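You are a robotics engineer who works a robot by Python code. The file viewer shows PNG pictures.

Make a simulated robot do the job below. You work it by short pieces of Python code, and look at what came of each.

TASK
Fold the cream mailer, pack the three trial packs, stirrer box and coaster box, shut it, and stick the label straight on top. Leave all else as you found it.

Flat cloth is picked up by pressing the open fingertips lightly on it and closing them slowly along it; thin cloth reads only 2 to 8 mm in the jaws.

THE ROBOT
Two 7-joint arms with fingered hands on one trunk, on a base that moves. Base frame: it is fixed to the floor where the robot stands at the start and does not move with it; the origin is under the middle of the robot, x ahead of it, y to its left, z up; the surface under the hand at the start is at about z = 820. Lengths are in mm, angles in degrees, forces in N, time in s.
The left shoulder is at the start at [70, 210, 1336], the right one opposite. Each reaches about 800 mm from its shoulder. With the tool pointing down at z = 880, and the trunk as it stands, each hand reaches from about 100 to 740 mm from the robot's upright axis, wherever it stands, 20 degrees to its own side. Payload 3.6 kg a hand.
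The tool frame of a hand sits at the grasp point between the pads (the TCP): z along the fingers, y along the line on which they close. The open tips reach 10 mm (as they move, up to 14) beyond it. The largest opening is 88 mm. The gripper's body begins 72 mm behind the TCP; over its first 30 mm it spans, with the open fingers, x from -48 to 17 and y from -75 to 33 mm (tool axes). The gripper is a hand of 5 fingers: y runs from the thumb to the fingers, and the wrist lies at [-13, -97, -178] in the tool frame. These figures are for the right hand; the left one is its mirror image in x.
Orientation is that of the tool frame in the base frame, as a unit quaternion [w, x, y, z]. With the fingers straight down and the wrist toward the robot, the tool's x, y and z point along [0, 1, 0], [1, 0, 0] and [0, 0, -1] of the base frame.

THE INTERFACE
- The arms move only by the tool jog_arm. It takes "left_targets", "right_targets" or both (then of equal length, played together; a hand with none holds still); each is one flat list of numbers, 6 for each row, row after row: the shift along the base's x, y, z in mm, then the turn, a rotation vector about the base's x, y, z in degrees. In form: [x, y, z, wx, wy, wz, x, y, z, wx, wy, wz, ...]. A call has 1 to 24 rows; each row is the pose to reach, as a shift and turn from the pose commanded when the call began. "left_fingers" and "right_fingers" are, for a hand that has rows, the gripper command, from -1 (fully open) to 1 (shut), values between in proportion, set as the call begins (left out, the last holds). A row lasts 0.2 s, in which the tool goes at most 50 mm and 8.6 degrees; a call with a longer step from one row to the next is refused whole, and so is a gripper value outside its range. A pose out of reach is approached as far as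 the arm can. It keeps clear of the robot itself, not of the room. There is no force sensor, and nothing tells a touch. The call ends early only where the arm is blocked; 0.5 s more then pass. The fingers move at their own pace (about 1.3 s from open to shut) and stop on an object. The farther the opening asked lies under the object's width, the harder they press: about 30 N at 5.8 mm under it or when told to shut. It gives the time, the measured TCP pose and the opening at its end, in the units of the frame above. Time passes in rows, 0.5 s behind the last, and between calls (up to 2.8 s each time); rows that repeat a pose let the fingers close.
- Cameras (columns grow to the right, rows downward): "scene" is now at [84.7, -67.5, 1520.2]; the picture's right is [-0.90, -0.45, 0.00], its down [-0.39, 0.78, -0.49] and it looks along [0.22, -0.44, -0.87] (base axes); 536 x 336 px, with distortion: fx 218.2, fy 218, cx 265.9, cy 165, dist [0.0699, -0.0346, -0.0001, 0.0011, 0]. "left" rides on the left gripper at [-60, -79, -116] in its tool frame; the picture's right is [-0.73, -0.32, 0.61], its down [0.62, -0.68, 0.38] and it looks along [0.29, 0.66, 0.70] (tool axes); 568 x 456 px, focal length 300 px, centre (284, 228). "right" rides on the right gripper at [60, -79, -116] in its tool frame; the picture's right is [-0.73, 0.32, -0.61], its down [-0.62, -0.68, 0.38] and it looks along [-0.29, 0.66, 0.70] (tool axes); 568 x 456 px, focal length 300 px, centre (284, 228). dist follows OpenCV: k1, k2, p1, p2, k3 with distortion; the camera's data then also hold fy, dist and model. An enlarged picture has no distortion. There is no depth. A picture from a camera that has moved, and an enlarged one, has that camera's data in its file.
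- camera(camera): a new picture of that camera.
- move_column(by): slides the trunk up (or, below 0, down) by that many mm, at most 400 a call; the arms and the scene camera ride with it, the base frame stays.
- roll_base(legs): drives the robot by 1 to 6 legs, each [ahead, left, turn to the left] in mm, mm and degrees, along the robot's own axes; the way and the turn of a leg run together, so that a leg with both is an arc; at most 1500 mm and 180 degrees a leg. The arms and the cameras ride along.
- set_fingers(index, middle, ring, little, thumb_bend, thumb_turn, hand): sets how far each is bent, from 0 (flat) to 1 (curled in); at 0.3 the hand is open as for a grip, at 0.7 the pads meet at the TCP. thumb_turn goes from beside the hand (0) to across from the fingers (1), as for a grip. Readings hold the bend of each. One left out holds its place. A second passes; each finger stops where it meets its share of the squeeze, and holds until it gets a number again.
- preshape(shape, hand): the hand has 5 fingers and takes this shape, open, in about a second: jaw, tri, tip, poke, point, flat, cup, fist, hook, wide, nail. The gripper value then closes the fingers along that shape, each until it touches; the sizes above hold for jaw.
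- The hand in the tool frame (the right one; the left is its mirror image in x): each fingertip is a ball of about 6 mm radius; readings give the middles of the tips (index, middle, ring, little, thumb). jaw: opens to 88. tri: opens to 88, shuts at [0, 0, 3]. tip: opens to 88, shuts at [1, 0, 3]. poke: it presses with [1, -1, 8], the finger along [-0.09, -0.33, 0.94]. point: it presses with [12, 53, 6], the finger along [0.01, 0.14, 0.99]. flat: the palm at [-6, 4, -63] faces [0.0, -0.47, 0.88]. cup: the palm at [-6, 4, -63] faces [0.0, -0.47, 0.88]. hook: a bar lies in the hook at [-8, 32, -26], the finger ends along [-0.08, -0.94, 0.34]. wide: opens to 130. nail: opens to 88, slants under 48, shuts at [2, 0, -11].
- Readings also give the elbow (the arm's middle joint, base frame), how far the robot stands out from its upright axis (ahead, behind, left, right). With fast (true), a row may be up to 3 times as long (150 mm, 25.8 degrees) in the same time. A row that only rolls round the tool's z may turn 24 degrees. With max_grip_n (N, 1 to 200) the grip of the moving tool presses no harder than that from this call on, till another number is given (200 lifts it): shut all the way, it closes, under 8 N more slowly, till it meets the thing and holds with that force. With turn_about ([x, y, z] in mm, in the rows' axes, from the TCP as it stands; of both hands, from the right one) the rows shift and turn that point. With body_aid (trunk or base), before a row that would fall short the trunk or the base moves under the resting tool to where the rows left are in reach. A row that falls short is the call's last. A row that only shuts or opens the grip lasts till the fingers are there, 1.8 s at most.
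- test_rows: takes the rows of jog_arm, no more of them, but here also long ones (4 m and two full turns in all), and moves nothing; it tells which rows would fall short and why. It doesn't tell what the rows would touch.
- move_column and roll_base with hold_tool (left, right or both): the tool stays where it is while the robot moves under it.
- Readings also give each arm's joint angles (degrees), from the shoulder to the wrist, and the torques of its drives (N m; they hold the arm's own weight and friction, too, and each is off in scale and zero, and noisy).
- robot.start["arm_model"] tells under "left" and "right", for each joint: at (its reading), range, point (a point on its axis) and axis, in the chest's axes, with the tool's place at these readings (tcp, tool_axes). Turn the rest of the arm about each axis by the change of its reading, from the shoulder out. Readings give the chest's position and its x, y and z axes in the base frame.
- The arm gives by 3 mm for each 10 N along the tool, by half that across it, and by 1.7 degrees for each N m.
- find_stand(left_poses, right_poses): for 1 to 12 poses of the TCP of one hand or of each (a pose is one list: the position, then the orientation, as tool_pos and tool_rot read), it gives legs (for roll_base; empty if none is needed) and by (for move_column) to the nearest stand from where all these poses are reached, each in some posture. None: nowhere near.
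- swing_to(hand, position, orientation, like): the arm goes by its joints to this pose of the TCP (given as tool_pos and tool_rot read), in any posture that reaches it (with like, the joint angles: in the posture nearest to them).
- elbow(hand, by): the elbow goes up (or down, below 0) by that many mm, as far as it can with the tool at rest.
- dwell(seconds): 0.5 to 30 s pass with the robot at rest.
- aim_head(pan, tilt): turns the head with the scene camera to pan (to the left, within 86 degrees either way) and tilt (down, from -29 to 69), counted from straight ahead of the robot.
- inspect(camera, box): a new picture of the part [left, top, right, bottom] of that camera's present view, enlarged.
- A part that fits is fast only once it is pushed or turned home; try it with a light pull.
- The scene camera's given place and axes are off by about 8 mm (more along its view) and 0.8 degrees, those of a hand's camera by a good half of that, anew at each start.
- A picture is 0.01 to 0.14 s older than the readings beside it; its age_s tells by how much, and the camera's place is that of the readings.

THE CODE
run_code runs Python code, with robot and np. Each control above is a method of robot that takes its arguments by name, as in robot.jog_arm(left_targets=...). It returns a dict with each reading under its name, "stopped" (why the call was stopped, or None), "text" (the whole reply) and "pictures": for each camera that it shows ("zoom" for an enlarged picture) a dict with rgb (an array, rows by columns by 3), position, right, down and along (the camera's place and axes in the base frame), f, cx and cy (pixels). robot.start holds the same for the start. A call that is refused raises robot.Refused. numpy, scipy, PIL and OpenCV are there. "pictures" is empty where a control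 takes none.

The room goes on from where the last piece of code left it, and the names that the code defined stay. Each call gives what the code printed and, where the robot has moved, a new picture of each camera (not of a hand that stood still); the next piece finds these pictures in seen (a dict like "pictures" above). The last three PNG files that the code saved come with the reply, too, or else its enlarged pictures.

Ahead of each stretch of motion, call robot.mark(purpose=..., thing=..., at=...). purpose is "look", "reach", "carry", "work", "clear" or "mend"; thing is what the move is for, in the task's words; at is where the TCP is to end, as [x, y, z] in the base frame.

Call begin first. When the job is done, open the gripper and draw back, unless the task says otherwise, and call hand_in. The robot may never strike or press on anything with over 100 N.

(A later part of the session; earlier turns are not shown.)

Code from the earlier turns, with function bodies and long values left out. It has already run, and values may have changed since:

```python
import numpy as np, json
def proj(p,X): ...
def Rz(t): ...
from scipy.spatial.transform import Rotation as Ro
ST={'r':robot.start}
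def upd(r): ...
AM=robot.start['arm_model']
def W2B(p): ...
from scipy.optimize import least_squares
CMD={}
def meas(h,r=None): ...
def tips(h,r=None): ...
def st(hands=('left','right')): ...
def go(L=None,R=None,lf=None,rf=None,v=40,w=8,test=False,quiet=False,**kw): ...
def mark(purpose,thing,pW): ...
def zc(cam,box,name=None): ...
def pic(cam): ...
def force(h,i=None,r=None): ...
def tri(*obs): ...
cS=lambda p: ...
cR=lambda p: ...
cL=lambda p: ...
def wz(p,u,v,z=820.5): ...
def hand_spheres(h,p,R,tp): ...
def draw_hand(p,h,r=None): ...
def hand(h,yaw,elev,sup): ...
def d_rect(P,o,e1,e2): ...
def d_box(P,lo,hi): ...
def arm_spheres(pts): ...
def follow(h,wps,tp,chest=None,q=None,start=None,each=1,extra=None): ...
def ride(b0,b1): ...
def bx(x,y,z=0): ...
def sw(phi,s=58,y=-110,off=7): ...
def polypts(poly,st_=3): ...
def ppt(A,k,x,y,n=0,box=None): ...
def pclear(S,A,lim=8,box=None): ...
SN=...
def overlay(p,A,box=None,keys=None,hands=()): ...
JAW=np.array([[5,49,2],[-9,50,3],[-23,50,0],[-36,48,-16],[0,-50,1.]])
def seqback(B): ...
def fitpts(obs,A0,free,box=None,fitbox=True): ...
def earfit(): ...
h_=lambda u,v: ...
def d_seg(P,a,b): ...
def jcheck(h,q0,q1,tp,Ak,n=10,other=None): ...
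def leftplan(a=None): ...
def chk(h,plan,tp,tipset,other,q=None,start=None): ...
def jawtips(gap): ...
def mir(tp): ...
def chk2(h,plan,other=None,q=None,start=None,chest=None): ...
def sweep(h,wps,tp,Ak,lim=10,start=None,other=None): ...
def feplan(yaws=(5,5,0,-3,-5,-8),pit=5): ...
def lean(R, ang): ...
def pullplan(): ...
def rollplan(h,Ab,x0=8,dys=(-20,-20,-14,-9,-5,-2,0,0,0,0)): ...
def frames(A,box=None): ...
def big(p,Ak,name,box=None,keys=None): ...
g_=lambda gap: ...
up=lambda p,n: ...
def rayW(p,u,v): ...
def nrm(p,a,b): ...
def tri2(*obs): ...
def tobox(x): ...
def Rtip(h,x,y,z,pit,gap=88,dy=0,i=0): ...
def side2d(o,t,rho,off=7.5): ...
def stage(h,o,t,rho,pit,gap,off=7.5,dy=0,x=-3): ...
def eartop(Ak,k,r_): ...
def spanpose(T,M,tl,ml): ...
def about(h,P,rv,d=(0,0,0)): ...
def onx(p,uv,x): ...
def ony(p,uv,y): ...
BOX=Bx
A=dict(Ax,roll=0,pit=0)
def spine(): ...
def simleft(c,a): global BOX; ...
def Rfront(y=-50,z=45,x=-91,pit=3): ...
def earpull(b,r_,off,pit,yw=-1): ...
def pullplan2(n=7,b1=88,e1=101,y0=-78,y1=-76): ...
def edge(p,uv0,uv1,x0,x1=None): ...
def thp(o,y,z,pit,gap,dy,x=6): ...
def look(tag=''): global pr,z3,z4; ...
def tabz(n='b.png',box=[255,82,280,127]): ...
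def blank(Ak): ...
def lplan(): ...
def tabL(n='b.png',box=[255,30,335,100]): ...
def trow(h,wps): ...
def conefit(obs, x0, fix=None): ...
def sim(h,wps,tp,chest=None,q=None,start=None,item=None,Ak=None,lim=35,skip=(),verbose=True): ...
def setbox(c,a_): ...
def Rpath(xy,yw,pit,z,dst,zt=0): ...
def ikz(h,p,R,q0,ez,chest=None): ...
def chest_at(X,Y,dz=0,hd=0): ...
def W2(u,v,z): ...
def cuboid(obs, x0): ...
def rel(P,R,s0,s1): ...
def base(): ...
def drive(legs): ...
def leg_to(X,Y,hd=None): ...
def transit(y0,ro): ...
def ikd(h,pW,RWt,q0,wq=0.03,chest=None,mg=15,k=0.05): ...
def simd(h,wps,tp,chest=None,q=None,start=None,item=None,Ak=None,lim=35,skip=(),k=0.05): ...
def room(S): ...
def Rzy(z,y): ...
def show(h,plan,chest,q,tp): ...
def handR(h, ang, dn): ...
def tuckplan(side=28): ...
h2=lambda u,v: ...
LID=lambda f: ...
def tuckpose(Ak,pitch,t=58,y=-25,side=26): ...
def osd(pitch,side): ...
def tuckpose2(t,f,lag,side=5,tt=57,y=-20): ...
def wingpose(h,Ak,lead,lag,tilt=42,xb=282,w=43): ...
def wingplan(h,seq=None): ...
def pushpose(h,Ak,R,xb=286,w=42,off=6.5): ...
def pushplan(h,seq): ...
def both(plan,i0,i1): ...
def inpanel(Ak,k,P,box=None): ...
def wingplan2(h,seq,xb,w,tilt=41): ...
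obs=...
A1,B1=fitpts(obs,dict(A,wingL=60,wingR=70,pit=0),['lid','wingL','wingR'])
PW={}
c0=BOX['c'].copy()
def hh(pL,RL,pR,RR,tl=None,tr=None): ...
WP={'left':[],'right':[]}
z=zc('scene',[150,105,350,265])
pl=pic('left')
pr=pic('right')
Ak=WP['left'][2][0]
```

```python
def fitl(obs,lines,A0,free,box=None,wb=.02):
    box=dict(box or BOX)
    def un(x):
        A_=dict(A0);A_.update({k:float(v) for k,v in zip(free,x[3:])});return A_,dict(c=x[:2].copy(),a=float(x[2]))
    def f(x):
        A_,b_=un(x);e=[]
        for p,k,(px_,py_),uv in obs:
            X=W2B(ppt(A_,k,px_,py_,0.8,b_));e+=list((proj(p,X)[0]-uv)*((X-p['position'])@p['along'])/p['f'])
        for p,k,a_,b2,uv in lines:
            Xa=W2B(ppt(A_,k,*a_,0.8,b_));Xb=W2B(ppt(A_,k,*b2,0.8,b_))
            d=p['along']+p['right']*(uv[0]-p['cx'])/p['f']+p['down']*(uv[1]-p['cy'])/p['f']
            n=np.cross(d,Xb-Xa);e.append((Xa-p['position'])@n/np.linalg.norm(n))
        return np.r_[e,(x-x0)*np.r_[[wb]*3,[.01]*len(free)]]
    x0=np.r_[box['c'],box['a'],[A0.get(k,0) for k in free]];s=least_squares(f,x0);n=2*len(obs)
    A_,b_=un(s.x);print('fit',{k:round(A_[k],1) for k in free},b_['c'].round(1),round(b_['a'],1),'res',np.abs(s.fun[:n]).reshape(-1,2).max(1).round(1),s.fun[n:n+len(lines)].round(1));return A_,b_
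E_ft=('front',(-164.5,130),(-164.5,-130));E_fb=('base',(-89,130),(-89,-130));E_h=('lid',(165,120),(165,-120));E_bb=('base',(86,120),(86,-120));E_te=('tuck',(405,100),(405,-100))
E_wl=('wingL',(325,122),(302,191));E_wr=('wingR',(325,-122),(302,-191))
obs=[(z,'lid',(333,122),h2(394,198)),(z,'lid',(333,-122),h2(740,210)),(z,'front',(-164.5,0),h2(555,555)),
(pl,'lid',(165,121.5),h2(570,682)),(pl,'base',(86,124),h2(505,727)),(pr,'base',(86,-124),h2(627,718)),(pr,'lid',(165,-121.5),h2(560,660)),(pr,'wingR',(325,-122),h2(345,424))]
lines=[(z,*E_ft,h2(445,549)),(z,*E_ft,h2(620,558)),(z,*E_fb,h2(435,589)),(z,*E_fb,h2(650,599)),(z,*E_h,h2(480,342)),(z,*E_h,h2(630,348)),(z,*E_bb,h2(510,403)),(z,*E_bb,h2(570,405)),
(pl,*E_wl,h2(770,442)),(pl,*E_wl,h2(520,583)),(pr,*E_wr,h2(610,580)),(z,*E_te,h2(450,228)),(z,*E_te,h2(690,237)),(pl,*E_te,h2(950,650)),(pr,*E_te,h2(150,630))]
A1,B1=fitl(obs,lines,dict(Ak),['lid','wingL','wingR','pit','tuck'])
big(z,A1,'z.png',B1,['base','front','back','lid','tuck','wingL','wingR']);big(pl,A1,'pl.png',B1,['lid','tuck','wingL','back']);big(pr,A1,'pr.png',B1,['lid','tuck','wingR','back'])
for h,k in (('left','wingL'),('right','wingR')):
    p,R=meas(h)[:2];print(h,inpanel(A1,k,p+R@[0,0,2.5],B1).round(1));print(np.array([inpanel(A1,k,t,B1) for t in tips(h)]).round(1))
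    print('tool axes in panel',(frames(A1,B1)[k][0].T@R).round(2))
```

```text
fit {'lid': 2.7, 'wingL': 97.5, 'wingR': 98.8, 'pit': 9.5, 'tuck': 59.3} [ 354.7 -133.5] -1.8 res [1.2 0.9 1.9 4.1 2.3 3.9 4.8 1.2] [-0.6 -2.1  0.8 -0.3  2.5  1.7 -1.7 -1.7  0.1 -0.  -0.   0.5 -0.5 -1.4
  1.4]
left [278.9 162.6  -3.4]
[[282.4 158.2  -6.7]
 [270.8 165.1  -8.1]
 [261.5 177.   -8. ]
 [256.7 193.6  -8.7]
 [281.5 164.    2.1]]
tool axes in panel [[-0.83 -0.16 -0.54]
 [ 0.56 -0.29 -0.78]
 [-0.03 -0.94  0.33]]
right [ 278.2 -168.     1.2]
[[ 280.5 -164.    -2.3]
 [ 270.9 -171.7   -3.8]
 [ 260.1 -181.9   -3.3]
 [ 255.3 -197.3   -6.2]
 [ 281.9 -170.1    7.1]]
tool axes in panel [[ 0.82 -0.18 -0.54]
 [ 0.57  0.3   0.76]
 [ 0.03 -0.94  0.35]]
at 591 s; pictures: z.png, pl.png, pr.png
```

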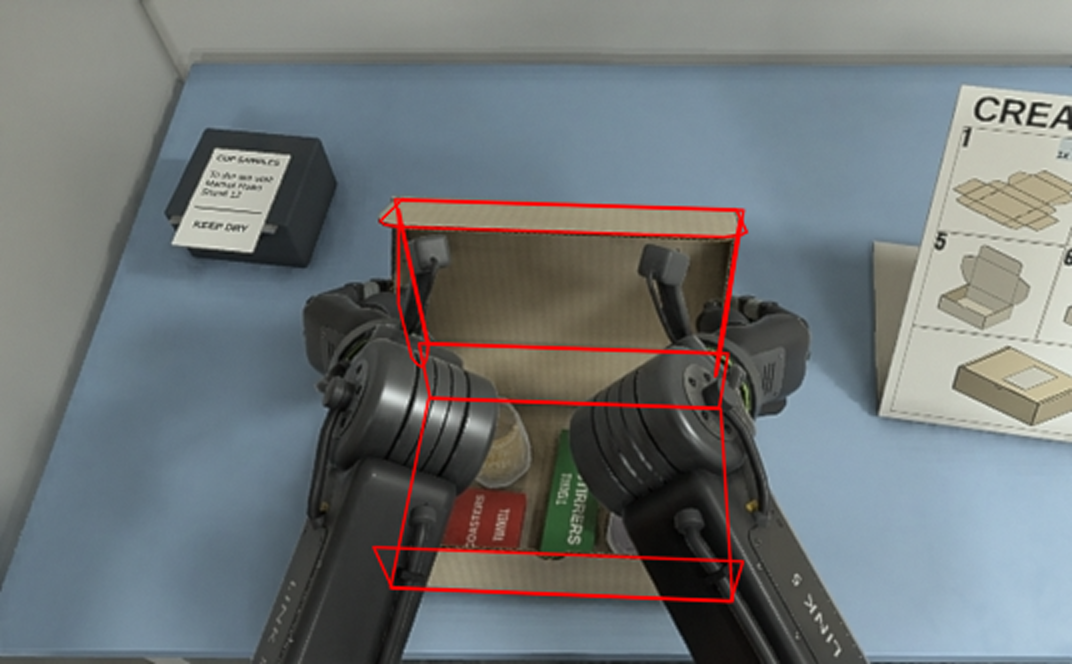

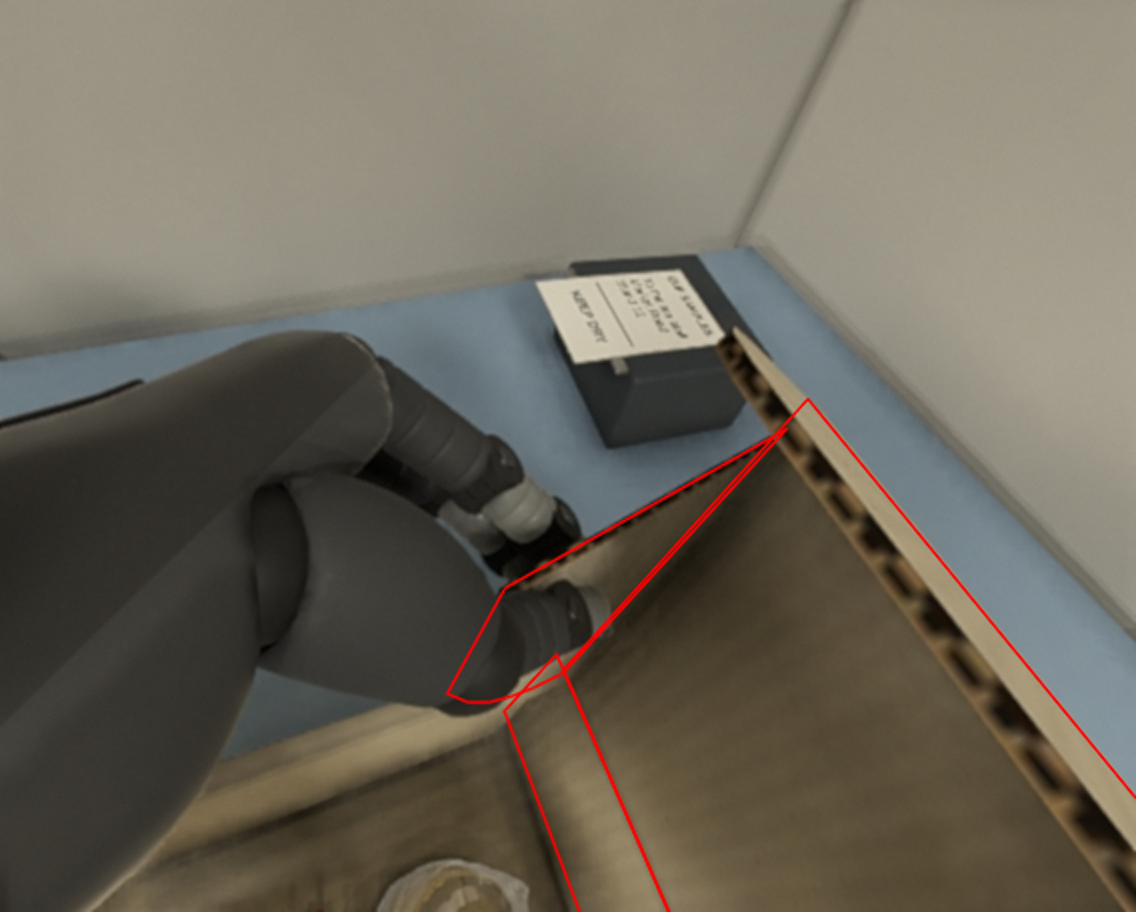

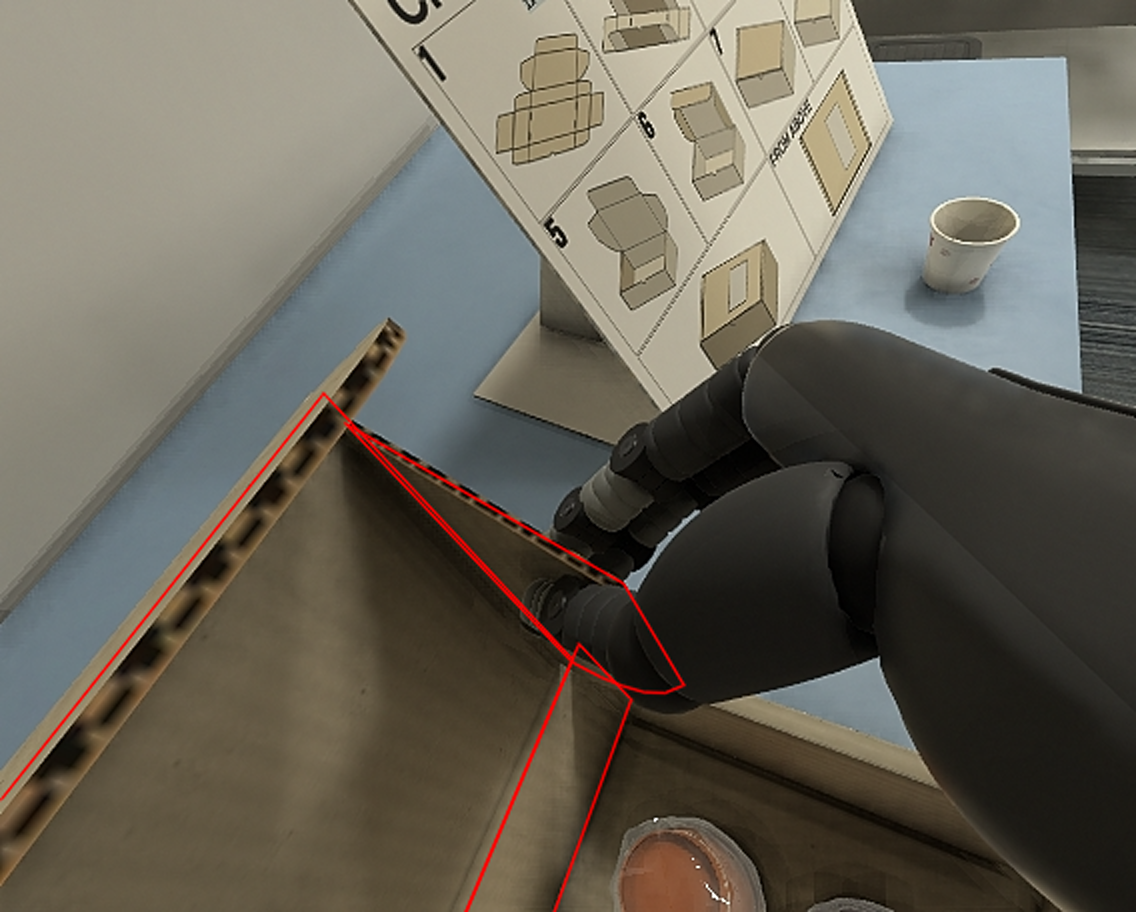

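```python
A.update(A1);BOX.update(B1);print(AM['right']['range'])
PWc={h:inpanel(A,'wingL' if h=='left' else 'wingR',meas(h)[0]) for h in WP}
Rc={h:CMD[h][1] for h in WP};dC={h:CMD[h][0]-meas(h)[0] for h in WP};print(dC)
def Ry_(d): return Rz(np.radians(BOX['a']))@Ro.from_rotvec([0,np.radians(d),0]).as_matrix()@Rz(-np.radians(BOX['a']))
def angdn(h,R):
    sg=1 if h=='left' else -1;Rb=Rz(-np.radians(BOX['a']))@R;z_=Rb[:,2]
    return np.degrees(np.arccos(-sg*z_[1])).round(1),np.degrees(np.arctan2(-z_[2],z_[0])).round(1),Rb[:,0].round(2)
P1={}
for h in WP:
    k='wingL' if h=='left' else 'wingR';print(h,angdn(h,Rc[h]));P1[h]=[]
    for pit,lid,rot in ((4.5,3,-3),(0,4,-6)):
        Ak=dict(A,pit=pit,lid=lid,wingL=99.5,wingR=99.5);P1[h].append((Ak,ppt(Ak,k,*PWc[h])+dC[h],Ry_(rot)@Rc[h]))
    show(h,P1[h],None,ST['r'][h+'_joint angles'],np.array(ST['r'][h+'_fingertips']))
OFF={'left':np.zeros(3),'right':np.zeros(3)}
go(**both(P1,0,2),v=8,w=4,test=True)
```

```text
[[-66.0, 170.0], [-23.0, 147.0], [-147.0, 147.0], [2.0, 144.0], [-164.0, 164.0], [-81.0, 81.0], [-172.0, 172.0]]
{'left': array([-0.29947656, -2.32361803, -0.01962159]), 'right': array([ 3.80171124,  1.36366397, -1.73946169])}
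left (np.float64(75.7), np.float64(42.1), array([-0.68, -0.06, -0.73]))
[ 418.  -19. 1017.] [-14  -2 -21 116 -45 -67 123] e0 wr [ 259.  -65. 1136.] elb [ -15.   27. 1093.] {} {'wingL': (-5, 'th_p')}
[ 401.  -19. 1014.] [-18  -1 -22 117 -48 -62 128] e0 wr [ 236.  -64. 1124.] elb [ -39.   33. 1097.] {} {'wingL': (-4, 'th_p')}
right (np.float64(75.9), np.float64(42.0), array([ 0.68, -0.06,  0.73]))
[ 410. -247. 1015.] [-13  -9 -27 111 -57 -71 131] e0 wr [ 255. -191. 1134.] elb [ -11. -308. 1100.] {} {'wingR': (-6, 'ix_t')}
[ 393. -246. 1011.] [-18  -8 -28 112 -61 -67 136] e0 wr [ 232. -190. 1121.] elb [ -33. -313. 1103.] {} {'wingR': (-6, 'ix_t')}
6 rows: every row is in reach
left fingertips at the last pose, as now bent (base frame): [[378.0, -153.0, 1015.0], [371.0, -150.0, 1004.0], [359.0, -147.0, 995.0], [343.0, -143.0, 991.0], [370.0, -161.0, 1014.0]]
right fingertips at the last pose, as now bent (base frame): [[291.0, -368.0, 1013.0], [283.0, -365.0, 1003.0], [274.0, -359.0, 992.0], [259.0, -354.0, 988.0], [290.0, -356.0, 1014.0]]
at 591 s; pictures: scene
```

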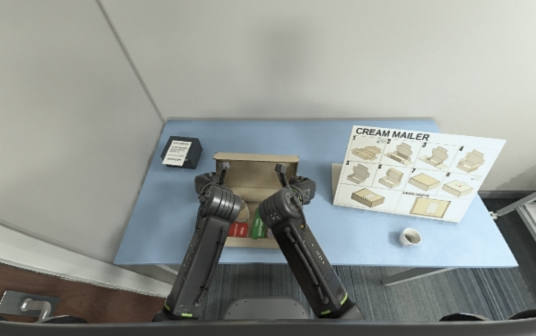

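```python
TPP={};CT={};CP={}
for h in WP:
    k='wingL' if h=='left' else 'wingR';tp=np.array(ST['r'][h+'_fingertips']);sx=1 if h=='right' else -1
    TPP[h]=tp.copy();TPP[h][2:]=np.array(JAW,float)[2:]*[sx,1,1]
    CT[h]=tp[:2].mean(0);p,R=meas(h)[:2];CP[h]=inpanel(A,k,p+R@CT[h]);print(h,CT[h],CP[h].round(1))
def pplan(h,seq):
    k='wingL' if h=='left' else 'wingR';out=[]
    for pit,f,t,an,dn,ds in seq:
        Ak=dict(A,pit=pit,lid=LID(f),wingL=t,wingR=t);R=handR(h,an,dn)
        out.append((Ak,ppt(Ak,k,*(CP[h]-[ds,0,0]))-R@CT[h],R))
    return out
PS2=[(4.5,89,100,64,38,0),(0,88,101,52,32,1),(0,80,102,44,24,3),(0,70,102,38,17,4.5),(0,56,101,35,14,6),(0,45,99,33,14,7),(0,36,94,32,14,8)]
P1={h:pplan(h,PS2) for h in WP}
for h in P1:
    show(h,P1[h],None,ST['r'][h+'_joint angles'],TPP[h])
    for Ak,p,R in P1[h][::2]: print('   ',np.array([inpanel(Ak,'wingL' if h=='left' else 'wingR',p+R@t) for t in TPP[h]]).round(0).tolist())
OFF={'left':np.array([-.3,-2.3,0]),'right':np.array([1.5,1.4,-.5])}
go(**both(P1,0,7),v=12,w=6,test=True)
```

```text
left [1.45 4.5  3.2 ] [276.6 161.6  -7.4]
right [-2.05  4.5   2.5 ] [ 275.7 -167.9   -3.1]
[ 418.  -16. 1018.] [-15   8 -19 119 -28 -59 119] e0 wr [ 250.  -20. 1133.] elb [ -22.   80. 1094.] {} {'wingL': (0, 'ix_t')}
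[ 400.  -15. 1013.] [-20  18 -18 120 -16 -42 122] e0 wr [ 225.   23. 1109.] elb [ -45.  136. 1110.] {} {'wingL': (-1, 'ix_t')}
[ 385.  -15. 1004.] [-24  22 -16 115 -15 -22 124] e0 wr [ 205.   52. 1071.] elb [ -63.  156. 1122.] {} {'wingL': (0, 'ix_t')}
[368. -14. 990.] [-26  22 -14 108 -16  -4 124] e0 wr [ 190.   73. 1032.] elb [ -74.  158. 1127.] {} {'wingL': (0, 'ix_t')}
[350. -12. 968.] [-28  21 -13 101 -17   8 122] e0 wr [174.  84. 999.] elb [ -80.  152. 1127.] {} {'wingL': (-1, 'ix_t')}
[340. -10. 948.] [-27  21 -13  96 -17  13 123] e0 wr [168.  92. 979.] elb [ -77.  154. 1126.] {} {'wingL': (0, 'ix_t')}
[336.  -6. 931.] [-26  21 -14  92 -17  17 122] e0 wr [165.  99. 961.] elb [ -72.  153. 1124.] {} {'wingL': (0, 'ix_t')}
    [[282.0, 158.0, -6.0], [271.0, 165.0, -8.0], [249.0, 152.0, -49.0], [247.0, 171.0, -57.0], [292.0, 190.0, 36.0]]
    [[280.0, 158.0, -6.0], [268.0, 165.0, -8.0], [239.0, 142.0, -38.0], [235.0, 157.0, -51.0], [298.0, 201.0, 21.0]]
    [[276.0, 157.0, -6.0], [266.0, 166.0, -8.0], [230.0, 149.0, -34.0], [229.0, 163.0, -49.0], [306.0, 196.0, 16.0]]
    [[272.0, 156.0, -7.0], [265.0, 168.0, -8.0], [226.0, 166.0, -35.0], [231.0, 181.0, -48.0], [313.0, 180.0, 18.0]]
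[ 406. -249. 1017.] [-13   5 -30 117 -41 -67 132] e0 wr [ 239. -234. 1132.] elb [  -9. -385. 1093.] {} {'wingR': (-5, 'ix_t')}
[ 388. -248. 1013.] [-18  15 -29 119 -35 -50 137] e0 wr [ 211. -276. 1108.] elb [ -34. -436. 1105.] {} {'wingR': (-5, 'ix_t')}
[ 373. -248. 1002.] [-23  17 -26 115 -41 -30 145] e0 wr [ 190. -303. 1069.] elb [ -59. -450. 1116.] {} {'wingR': (-5, 'ix_t')}
[ 357. -248.  988.] [-29   9 -16 109 -49  -7 145] e0 wr [ 173. -323. 1030.] elb [ -90. -413. 1120.] {} {'wingR': (-5, 'ix_t')}
[ 340. -248.  964.] [-32   2  -8 102 -49   9 139] e0 wr [ 158. -333.  996.] elb [-102. -380. 1122.] {} {'wingR': (-5, 'ix_t')}
[ 330. -250.  944.] [-31   1  -6  97 -48  15 137] e0 wr [ 151. -341.  975.] elb [-100. -375. 1121.] {} {'wingR': (-5, 'ix_t'), 'outR': (8, 'ri_t'), 'spR': (8, 'ri_t')}
[ 326. -254.  926.] [-30   0  -4  92 -47  20 135] e0 wr [ 148. -348.  957.] elb [ -95. -372. 1118.] {'table': 57} {'wingR': (-4, 'ix_t'), 'outR': (6, 'mi_d'), 'spR': (6, 'mi_d'), 'inR': (6, 'mi_d')}
    [[281.0, -164.0, -2.0], [271.0, -171.0, -4.0], [248.0, -158.0, -44.0], [246.0, -177.0, -53.0], [292.0, -196.0, 41.0]]
    [[278.0, -165.0, -2.0], [268.0, -171.0, -5.0], [238.0, -147.0, -33.0], [234.0, -162.0, -46.0], [297.0, -207.0, 26.0]]
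    [[274.0, -163.0, -2.0], [266.0, -172.0, -5.0], [229.0, -154.0, -29.0], [228.0, -169.0, -44.0], [305.0, -202.0, 21.0]]
    [[270.0, -162.0, -2.0], [265.0, -173.0, -4.0], [225.0, -171.0, -30.0], [230.0, -186.0, -43.0], [312.0, -185.0, 23.0]]
17 rows: every row is in reach
left fingertips at the last pose, as now bent (base frame): [[318.0, -126.0, 934.0], [317.0, -125.0, 921.0], [311.0, -120.0, 908.0], [303.0, -109.0, 897.0], [308.0, -127.0, 933.0]]
right fingertips at the last pose, as now bent (base frame): [[229.0, -348.0, 929.0], [226.0, -348.0, 917.0], [219.0, -346.0, 903.0], [208.0, -350.0, 892.0], [220.0, -340.0, 929.0]]
at 591 s; pictures: scene
```

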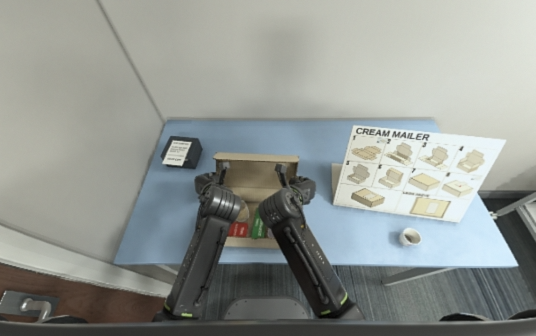

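```python
mark('work','lid of the mailer',P1['right'][3][1])
upd(robot.set_fingers(hand='left',thumb_bend=0.28,ring=0.3,little=0.3))
upd(robot.set_fingers(hand='right',thumb_bend=0.28,ring=0.3,little=0.3))
st()
for h in P1: print(h,ST['r'][h+'_bend'],ST['r'][h+'_fingertips'],force(h)[0])
z=zc('scene',[150,105,350,265]); pl=pic('left'); pr=pic('right')
big(z,A,'z.png',None,['base','front','back','lid','tuck','wingL','wingR']);big(pl,A,'pl.png',None,['lid','tuck','wingL','back']);big(pr,A,'pr.png',None,['lid','tuck','wingR','back'])
```

```text
t 593.3 stopped None
left W [ 436.2  -20.2 1018.9] off [ 0.7 -1.9 -0.3] [ 0.7 -0.3 -0.1] w 42.4 fingers q [ -9  -2 -21 114 -42 -71 120] elb [  12.   22. 1090.]
right W [ 425.4 -246.8 1016.2] off [-2.1  1.4 -1.3] [ 0.5  0.2 -0.1] w 38.6 fingers q [ -6  -4 -32 110 -49 -81 132] elb [  29. -341. 1092.]
left [0.65, 0.7, 0.31, 0.31, 0.36, 1.0] [[-6.0, 8.5, 5.9], [8.3, 6.4, 3.8], [22.3, 49.2, 1.1], [35.2, 47.3, -15.7], [4.9, -49.5, 0.2]] [-6.5 -5.   4.8]
right [0.71, 0.71, 0.31, 0.34, 0.34, 1.0] [[5.5, 5.0, 3.0], [-7.9, 4.0, 2.5], [-25.2, 49.0, 0.8], [-35.7, 45.0, -14.7], [-5.5, -48.4, 0.5]] [-1.7  3.   2.4]
at 593 s; pictures: scene, right, left, z.png, pl.png, pr.png
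```

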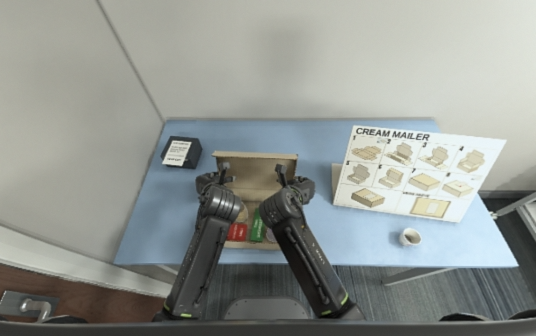

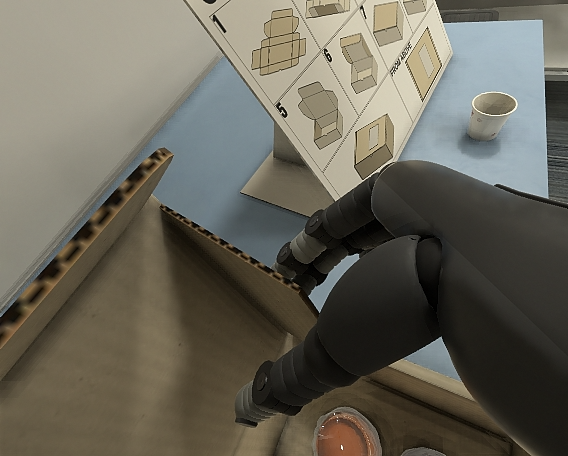

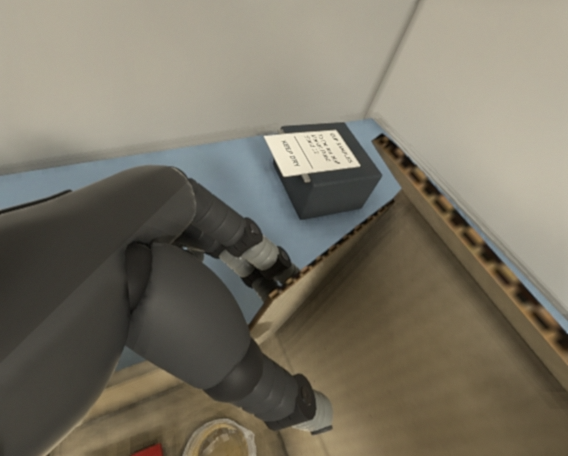

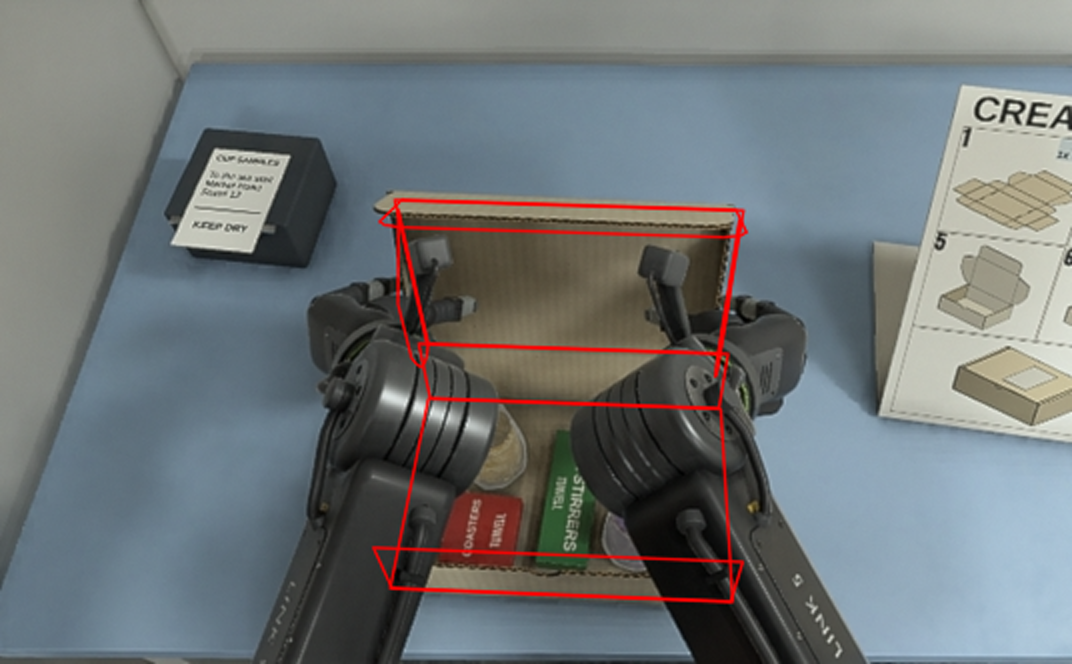

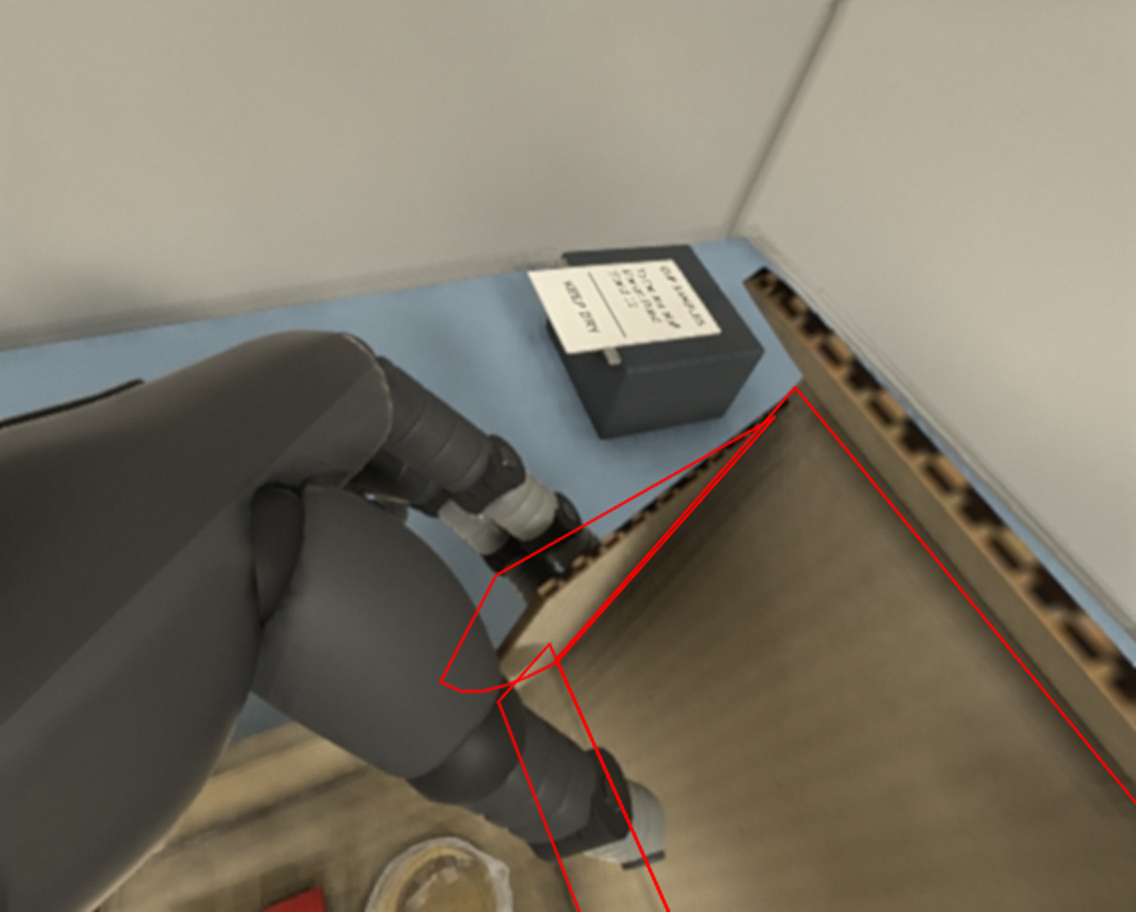

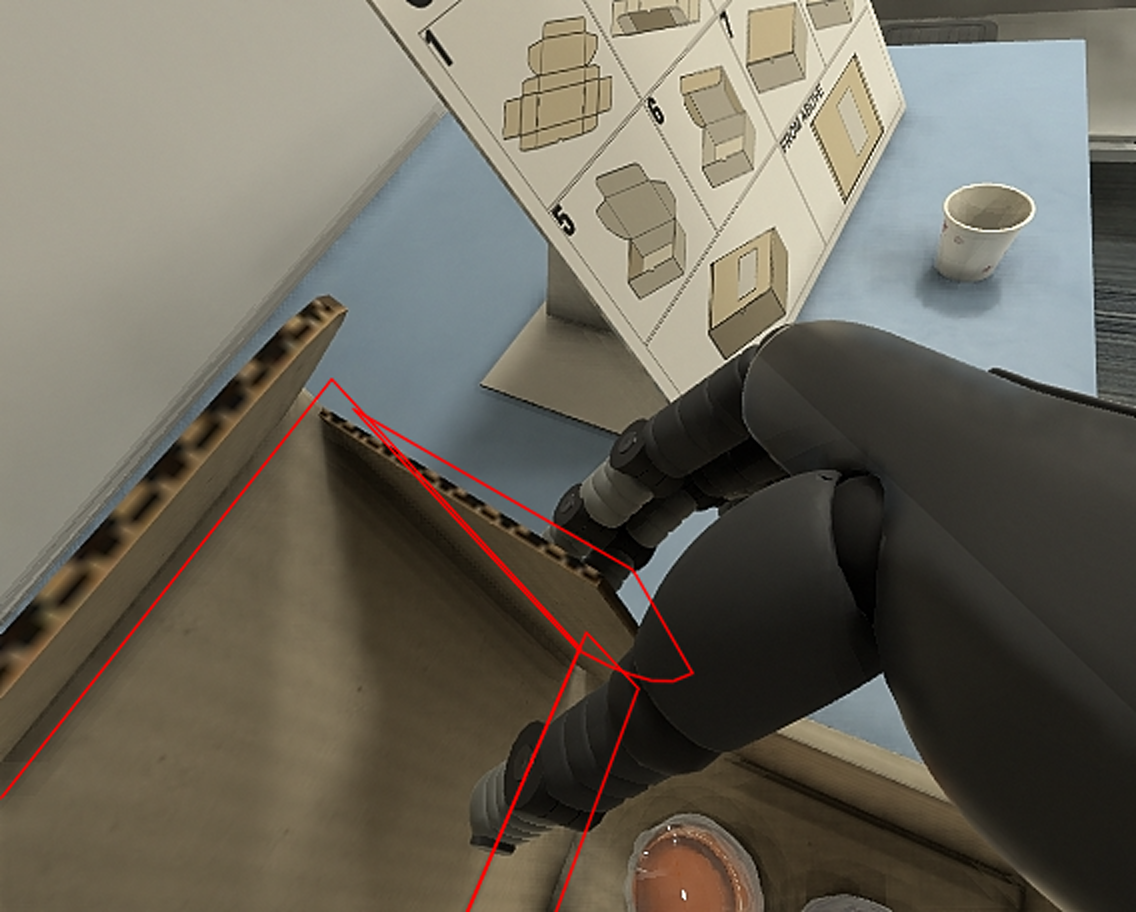

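```python
up(z,'z.png'); up(pl,'pl.png'); up(pr,'pr.png')
```

```text
at 593 s; pictures: z.png, pl.png, pr.png
```

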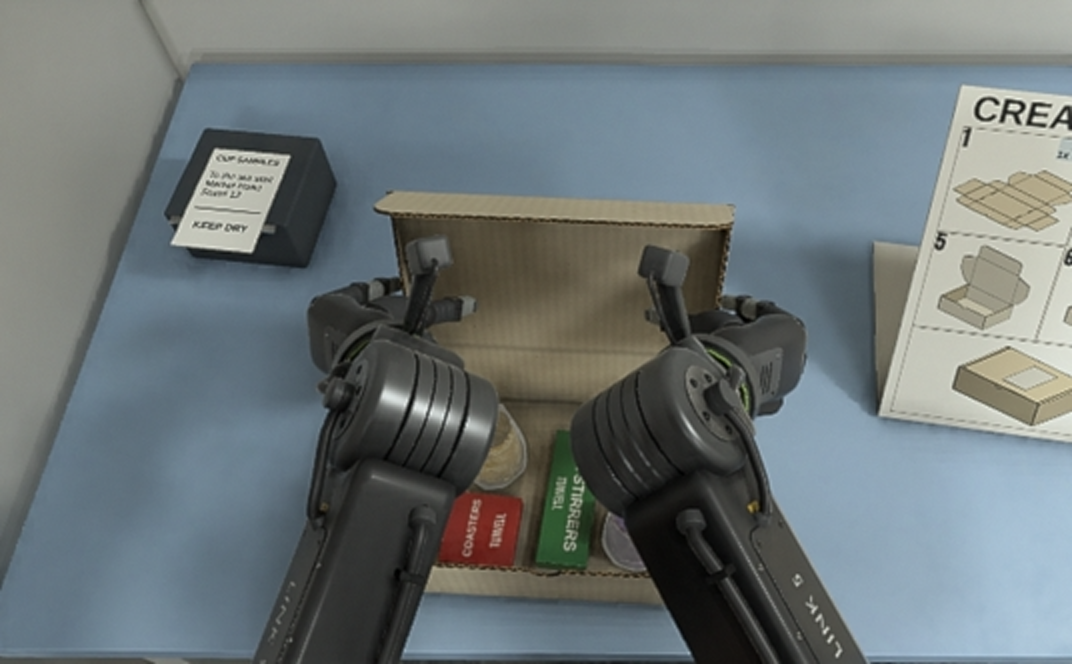

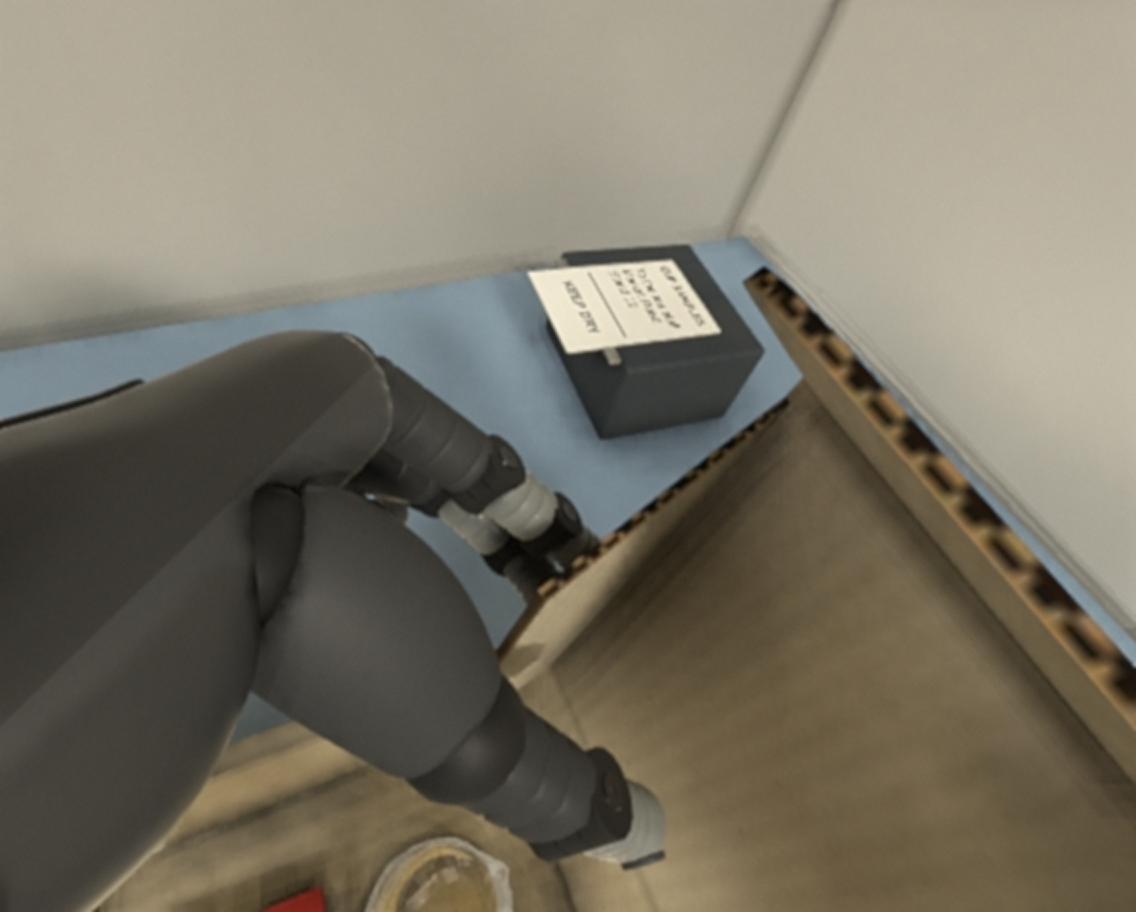

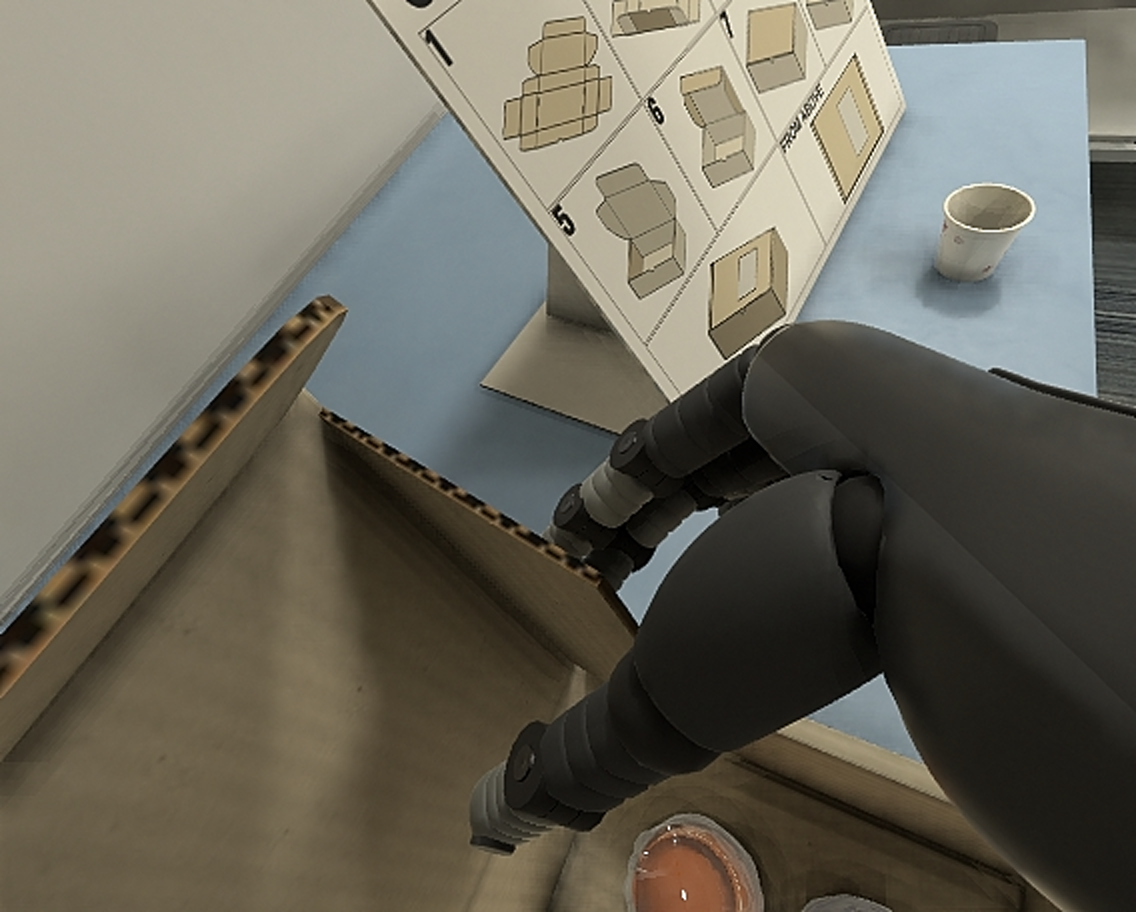

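```python
obs=[(z,'lid',(333,122),h2(390,192)),(z,'lid',(333,-122),h2(734,206)),(z,'front',(-164.5,0),h2(547,571)),
(pl,'lid',(165,121.5),h2(550,667)),(pl,'wingL',(325,122),h2(789,402)),(pl,'wingL',(302,191),h2(538,595)),
(pr,'lid',(165,-121.5),h2(572,664)),(pr,'wingR',(325,-122),h2(322,413)),(pr,'wingR',(302,-191),h2(599,581))]
lines=[(z,*E_ft,h2(445,566)),(z,*E_ft,h2(630,574)),(z,*E_fb,h2(435,594)),(z,*E_fb,h2(650,603)),(z,*E_h,h2(480,346)),(z,*E_h,h2(630,352)),(z,*E_bb,h2(510,401)),(z,*E_bb,h2(570,403)),
(z,*E_te,h2(450,217)),(z,*E_te,h2(690,226)),(pl,*E_te,h2(950,480)),(pr,*E_te,h2(130,520))]
A1,B1=fitl(obs,lines,dict(A),['lid','wingL','wingR','pit','tuck'])
for h,k in (('left','wingL'),('right','wingR')):
    print(h,np.array([inpanel(A1,k,t,B1) for t in tips(h)]).round(1).tolist(),[tobox(t).round(1) for t in tips(h)[:2]])
```

```text
fit {'lid': -6.0, 'wingL': 106.2, 'wingR': 99.4, 'pit': 4.0, 'tuck': 59.2} [ 357.8 -129.5] -2.0 res [1.5 1.  2.7 4.6 1.2 1.2 5.2 1.6 0.1] [-1.5 -1.7  0.2  0.3  2.4  1.9 -2.5 -2.3 -0.3 -1.1  0.7  0.8]
left [[278.1, 156.2, -7.6], [267.2, 165.9, -8.1], [249.6, 155.8, -48.4], [247.0, 175.6, -55.8], [280.9, 191.8, 39.8]] [array([ 87.5, 122.9, 195.5]), array([ 75.9, 120.8, 186.8])]
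right [[276.2, -162.4, -4.6], [265.2, -170.1, -4.2], [243.1, -165.3, -46.7], [242.4, -184.3, -49.2], [277.8, -188.1, 43.5]] [array([  80.9, -115.5,  194.9]), array([  71.3, -113.7,  185.7])]
at 593 s; pictures: none, as the robot has not moved
```

```python
A2,B2=fitl(obs,lines,dict(A,pit=0),['lid','wingL','wingR','back','tuck'])
A3,B3=fitl(obs,lines,dict(A,pit=0),['lid','wingL','wingR','back','tuck','pit','dz'])
zz=zc('scene',[205,185,295,260]);big(zz,A2,'z.png',B2,['base','front','back']);up(zz,'z2.png')
```

```text
fit {'lid': -5.7, 'wingL': 106.2, 'wingR': 99.2, 'back': 84.9, 'tuck': 58.3} [ 361.4 -129.5] -2.0 res [1.3 1.  3.5 5.7 1.  1.1 2.8 1.3 0.2] [ 3.7  3.5 -0.1  0.   0.1 -0.4 -5.7 -5.5 -0.2 -1.   0.5  0.6]
fit {'lid': -1.7, 'wingL': 106.0, 'wingR': 99.2, 'back': 84.9, 'tuck': 58.3, 'pit': 4.1, 'dz': 1.6} [ 356.1 -129.4] -2.0 res [1.4 1.1 2.5 5.6 1.  1.1 2.8 1.4 0.1] [-0.3 -0.4  1.6  1.8  0.1 -0.4 -1.1 -0.9 -0.3 -1.   0.6  0.7]
at 593 s; pictures: z.png, z2.png
```

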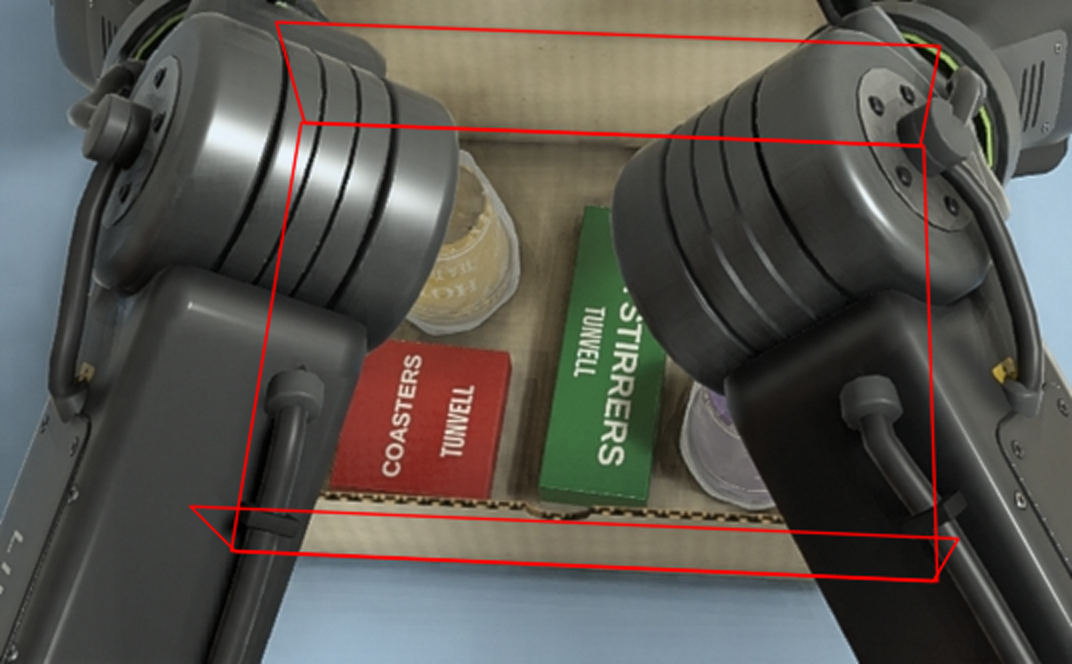

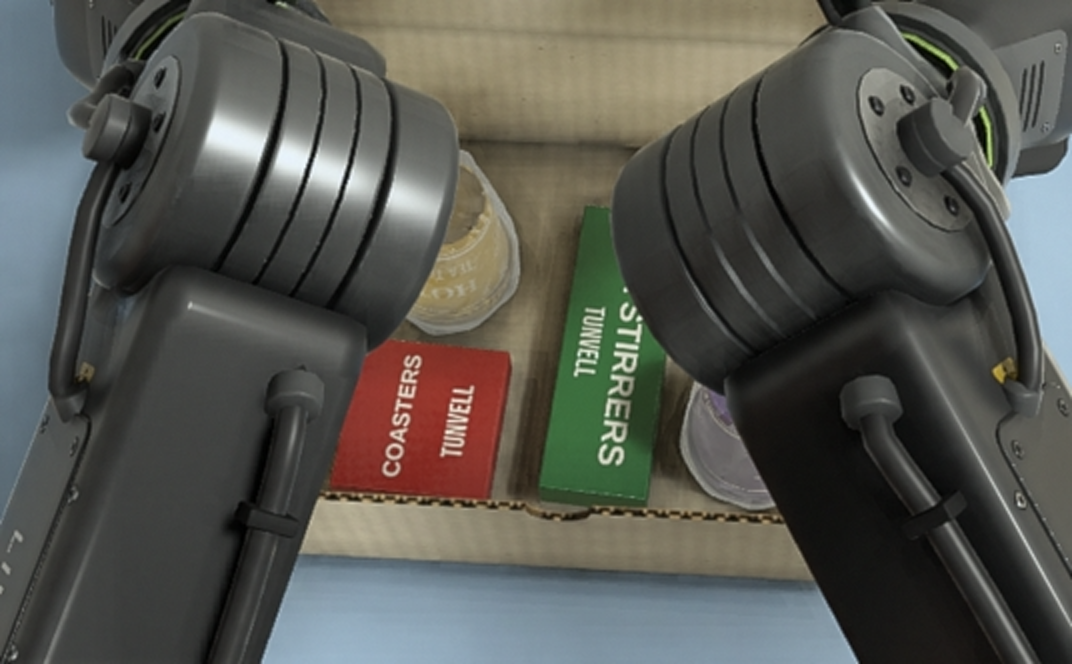

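```python
A.update(A3);BOX.update(B3)
def contact():
    for h in ('left','right'):
        k='wingL' if h=='left' else 'wingR';tp=np.array(ST['r'][h+'_fingertips']);TPP[h]=tp
        CT[h]=tp[:2].mean(0);p,R=meas(h)[:2];CP[h]=inpanel(A,k,p+R@CT[h]);print(h,CT[h],CP[h].round(1))
contact()
def pplan(h,seq):
    k='wingL' if h=='left' else 'wingR';out=[]
    for pit,bk,f,tl,tr,an,dn,ds in seq:
        Ak=dict(A,pit=pit,back=bk,lid=180-bk-f,wingL=tl,wingR=tr);R=handR(h,an,dn)
        out.append((Ak,ppt(Ak,k,*(CP[h]-[ds,0,0]))-R@CT[h],R))
    return out
PS2=[(0,86,95,106,100,66,39,0.5),(0,88,88,105,101,54,33,1.5),(0,88.5,80,105,101,45,25,3),(0,89,70,105,101,38,17,4.5)]
P1={h:pplan(h,PS2) for h in WP}
for h in P1: show(h,P1[h],None,ST['r'][h+'_joint angles'],TPP[h])
OFF={'left':np.array([-.7,0,0]),'right':np.array([1.5,-1,0.5])}
mark('work','lid of the mailer',P1['right'][3][1])
go(**both(P1,0,4),v=10,w=5,max_grip_n=40)
for h in P1: print(h,ST['r'][h+'_bend'],ST['r'][h+'_fingertips'],force(h)[0])
z=zc('scene',[150,105,350,265]); pl=pic('left'); pr=pic('right');Ak=P1['left'][3][0]
big(z,Ak,'z.png',None,['base','front','back','lid','tuck','wingL','wingR']);big(pl,Ak,'pl.png',None,['lid','tuck','wingL','back']);big(pr,Ak,'pr.png',None,['lid','tuck','wingR','back'])
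```

```text
left [1.15 7.45 4.85] [273.  161.9  -8. ]
right [-1.2   4.5   2.75] [ 271.2 -167.1   -4.3]
[ 416.  -18. 1017.] [-14   6 -20 119 -30 -61 119] e0 wr [ 251.  -29. 1134.] elb [ -21.   71. 1092.] {} {'wingL': (0, 'ix_t')}
[ 399.  -15. 1011.] [-20  16 -18 120 -18 -45 122] e0 wr [ 225.   17. 1110.] elb [ -46.  127. 1107.] {} {'wingL': (0, 'ix_t')}
[ 383.  -13. 1002.] [-24  22 -16 116 -16 -24 125] e0 wr [ 204.   50. 1072.] elb [ -64.  156. 1121.] {} {'wingL': (0, 'ix_t')}
[367. -12. 987.] [-26  23 -14 108 -16  -3 125] e0 wr [ 188.   75. 1030.] elb [ -75.  160. 1127.] {} {'wingL': (0, 'ix_t')}
[ 406. -246. 1013.] [-13   2 -30 116 -44 -68 131] e0 wr [ 242. -224. 1131.] elb [ -10. -367. 1092.] {} {'wingR': (-3, 'ix_t')}
[ 390. -246. 1007.] [-18  12 -29 118 -37 -52 136] e0 wr [ 214. -266. 1106.] elb [ -36. -419. 1101.] {} {'wingR': (-3, 'ix_t')}
[ 375. -246.  998.] [-23  16 -26 115 -41 -32 144] e0 wr [ 191. -297. 1068.] elb [ -59. -442. 1112.] {} {'wingR': (-3, 'ix_t')}
[ 358. -246.  983.] [-29   8 -15 108 -48  -6 143] e0 wr [ 174. -320. 1026.] elb [ -90. -407. 1117.] {} {'wingR': (-3, 'ix_t')}
t 596.5 stopped None
left W [367.  -16.  986.1] off [ 1.  -4.2 -1.4] [ 0.3 -0.3  0.1] w 42.5 fingers q [-27  22 -14 108 -19  -2 126] elb [ -78.  154. 1127.]
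right W [ 358.2 -245.5  983.7] off [-1.8  1.6 -0.1] [0.3 0.5 0.1] w 39.3 fingers q [-29  11 -18 108 -58  -9 156] elb [ -84. -424. 1118.]
left [0.65, 0.7, 0.3, 0.31, 0.3, 1.0] [[-5.7, 5.7, 4.0], [8.5, 5.3, 3.6], [23.1, 50.1, 0.2], [35.2, 47.3, -15.7], [6.4, -50.8, 0.9]] [ 6.3 -6.  -2.4]
right [0.71, 0.71, 0.3, 0.3, 0.03, 1.0] [[4.8, 3.6, 2.5], [-7.9, 4.0, 2.5], [-24.5, 49.6, -0.1], [-36.1, 48.0, -16.0], [-5.3, -50.0, 1.5]] [4.1 1.1 1.4]
at 596 s; pictures: scene, right, left, z.png, pl.png, pr.png
```

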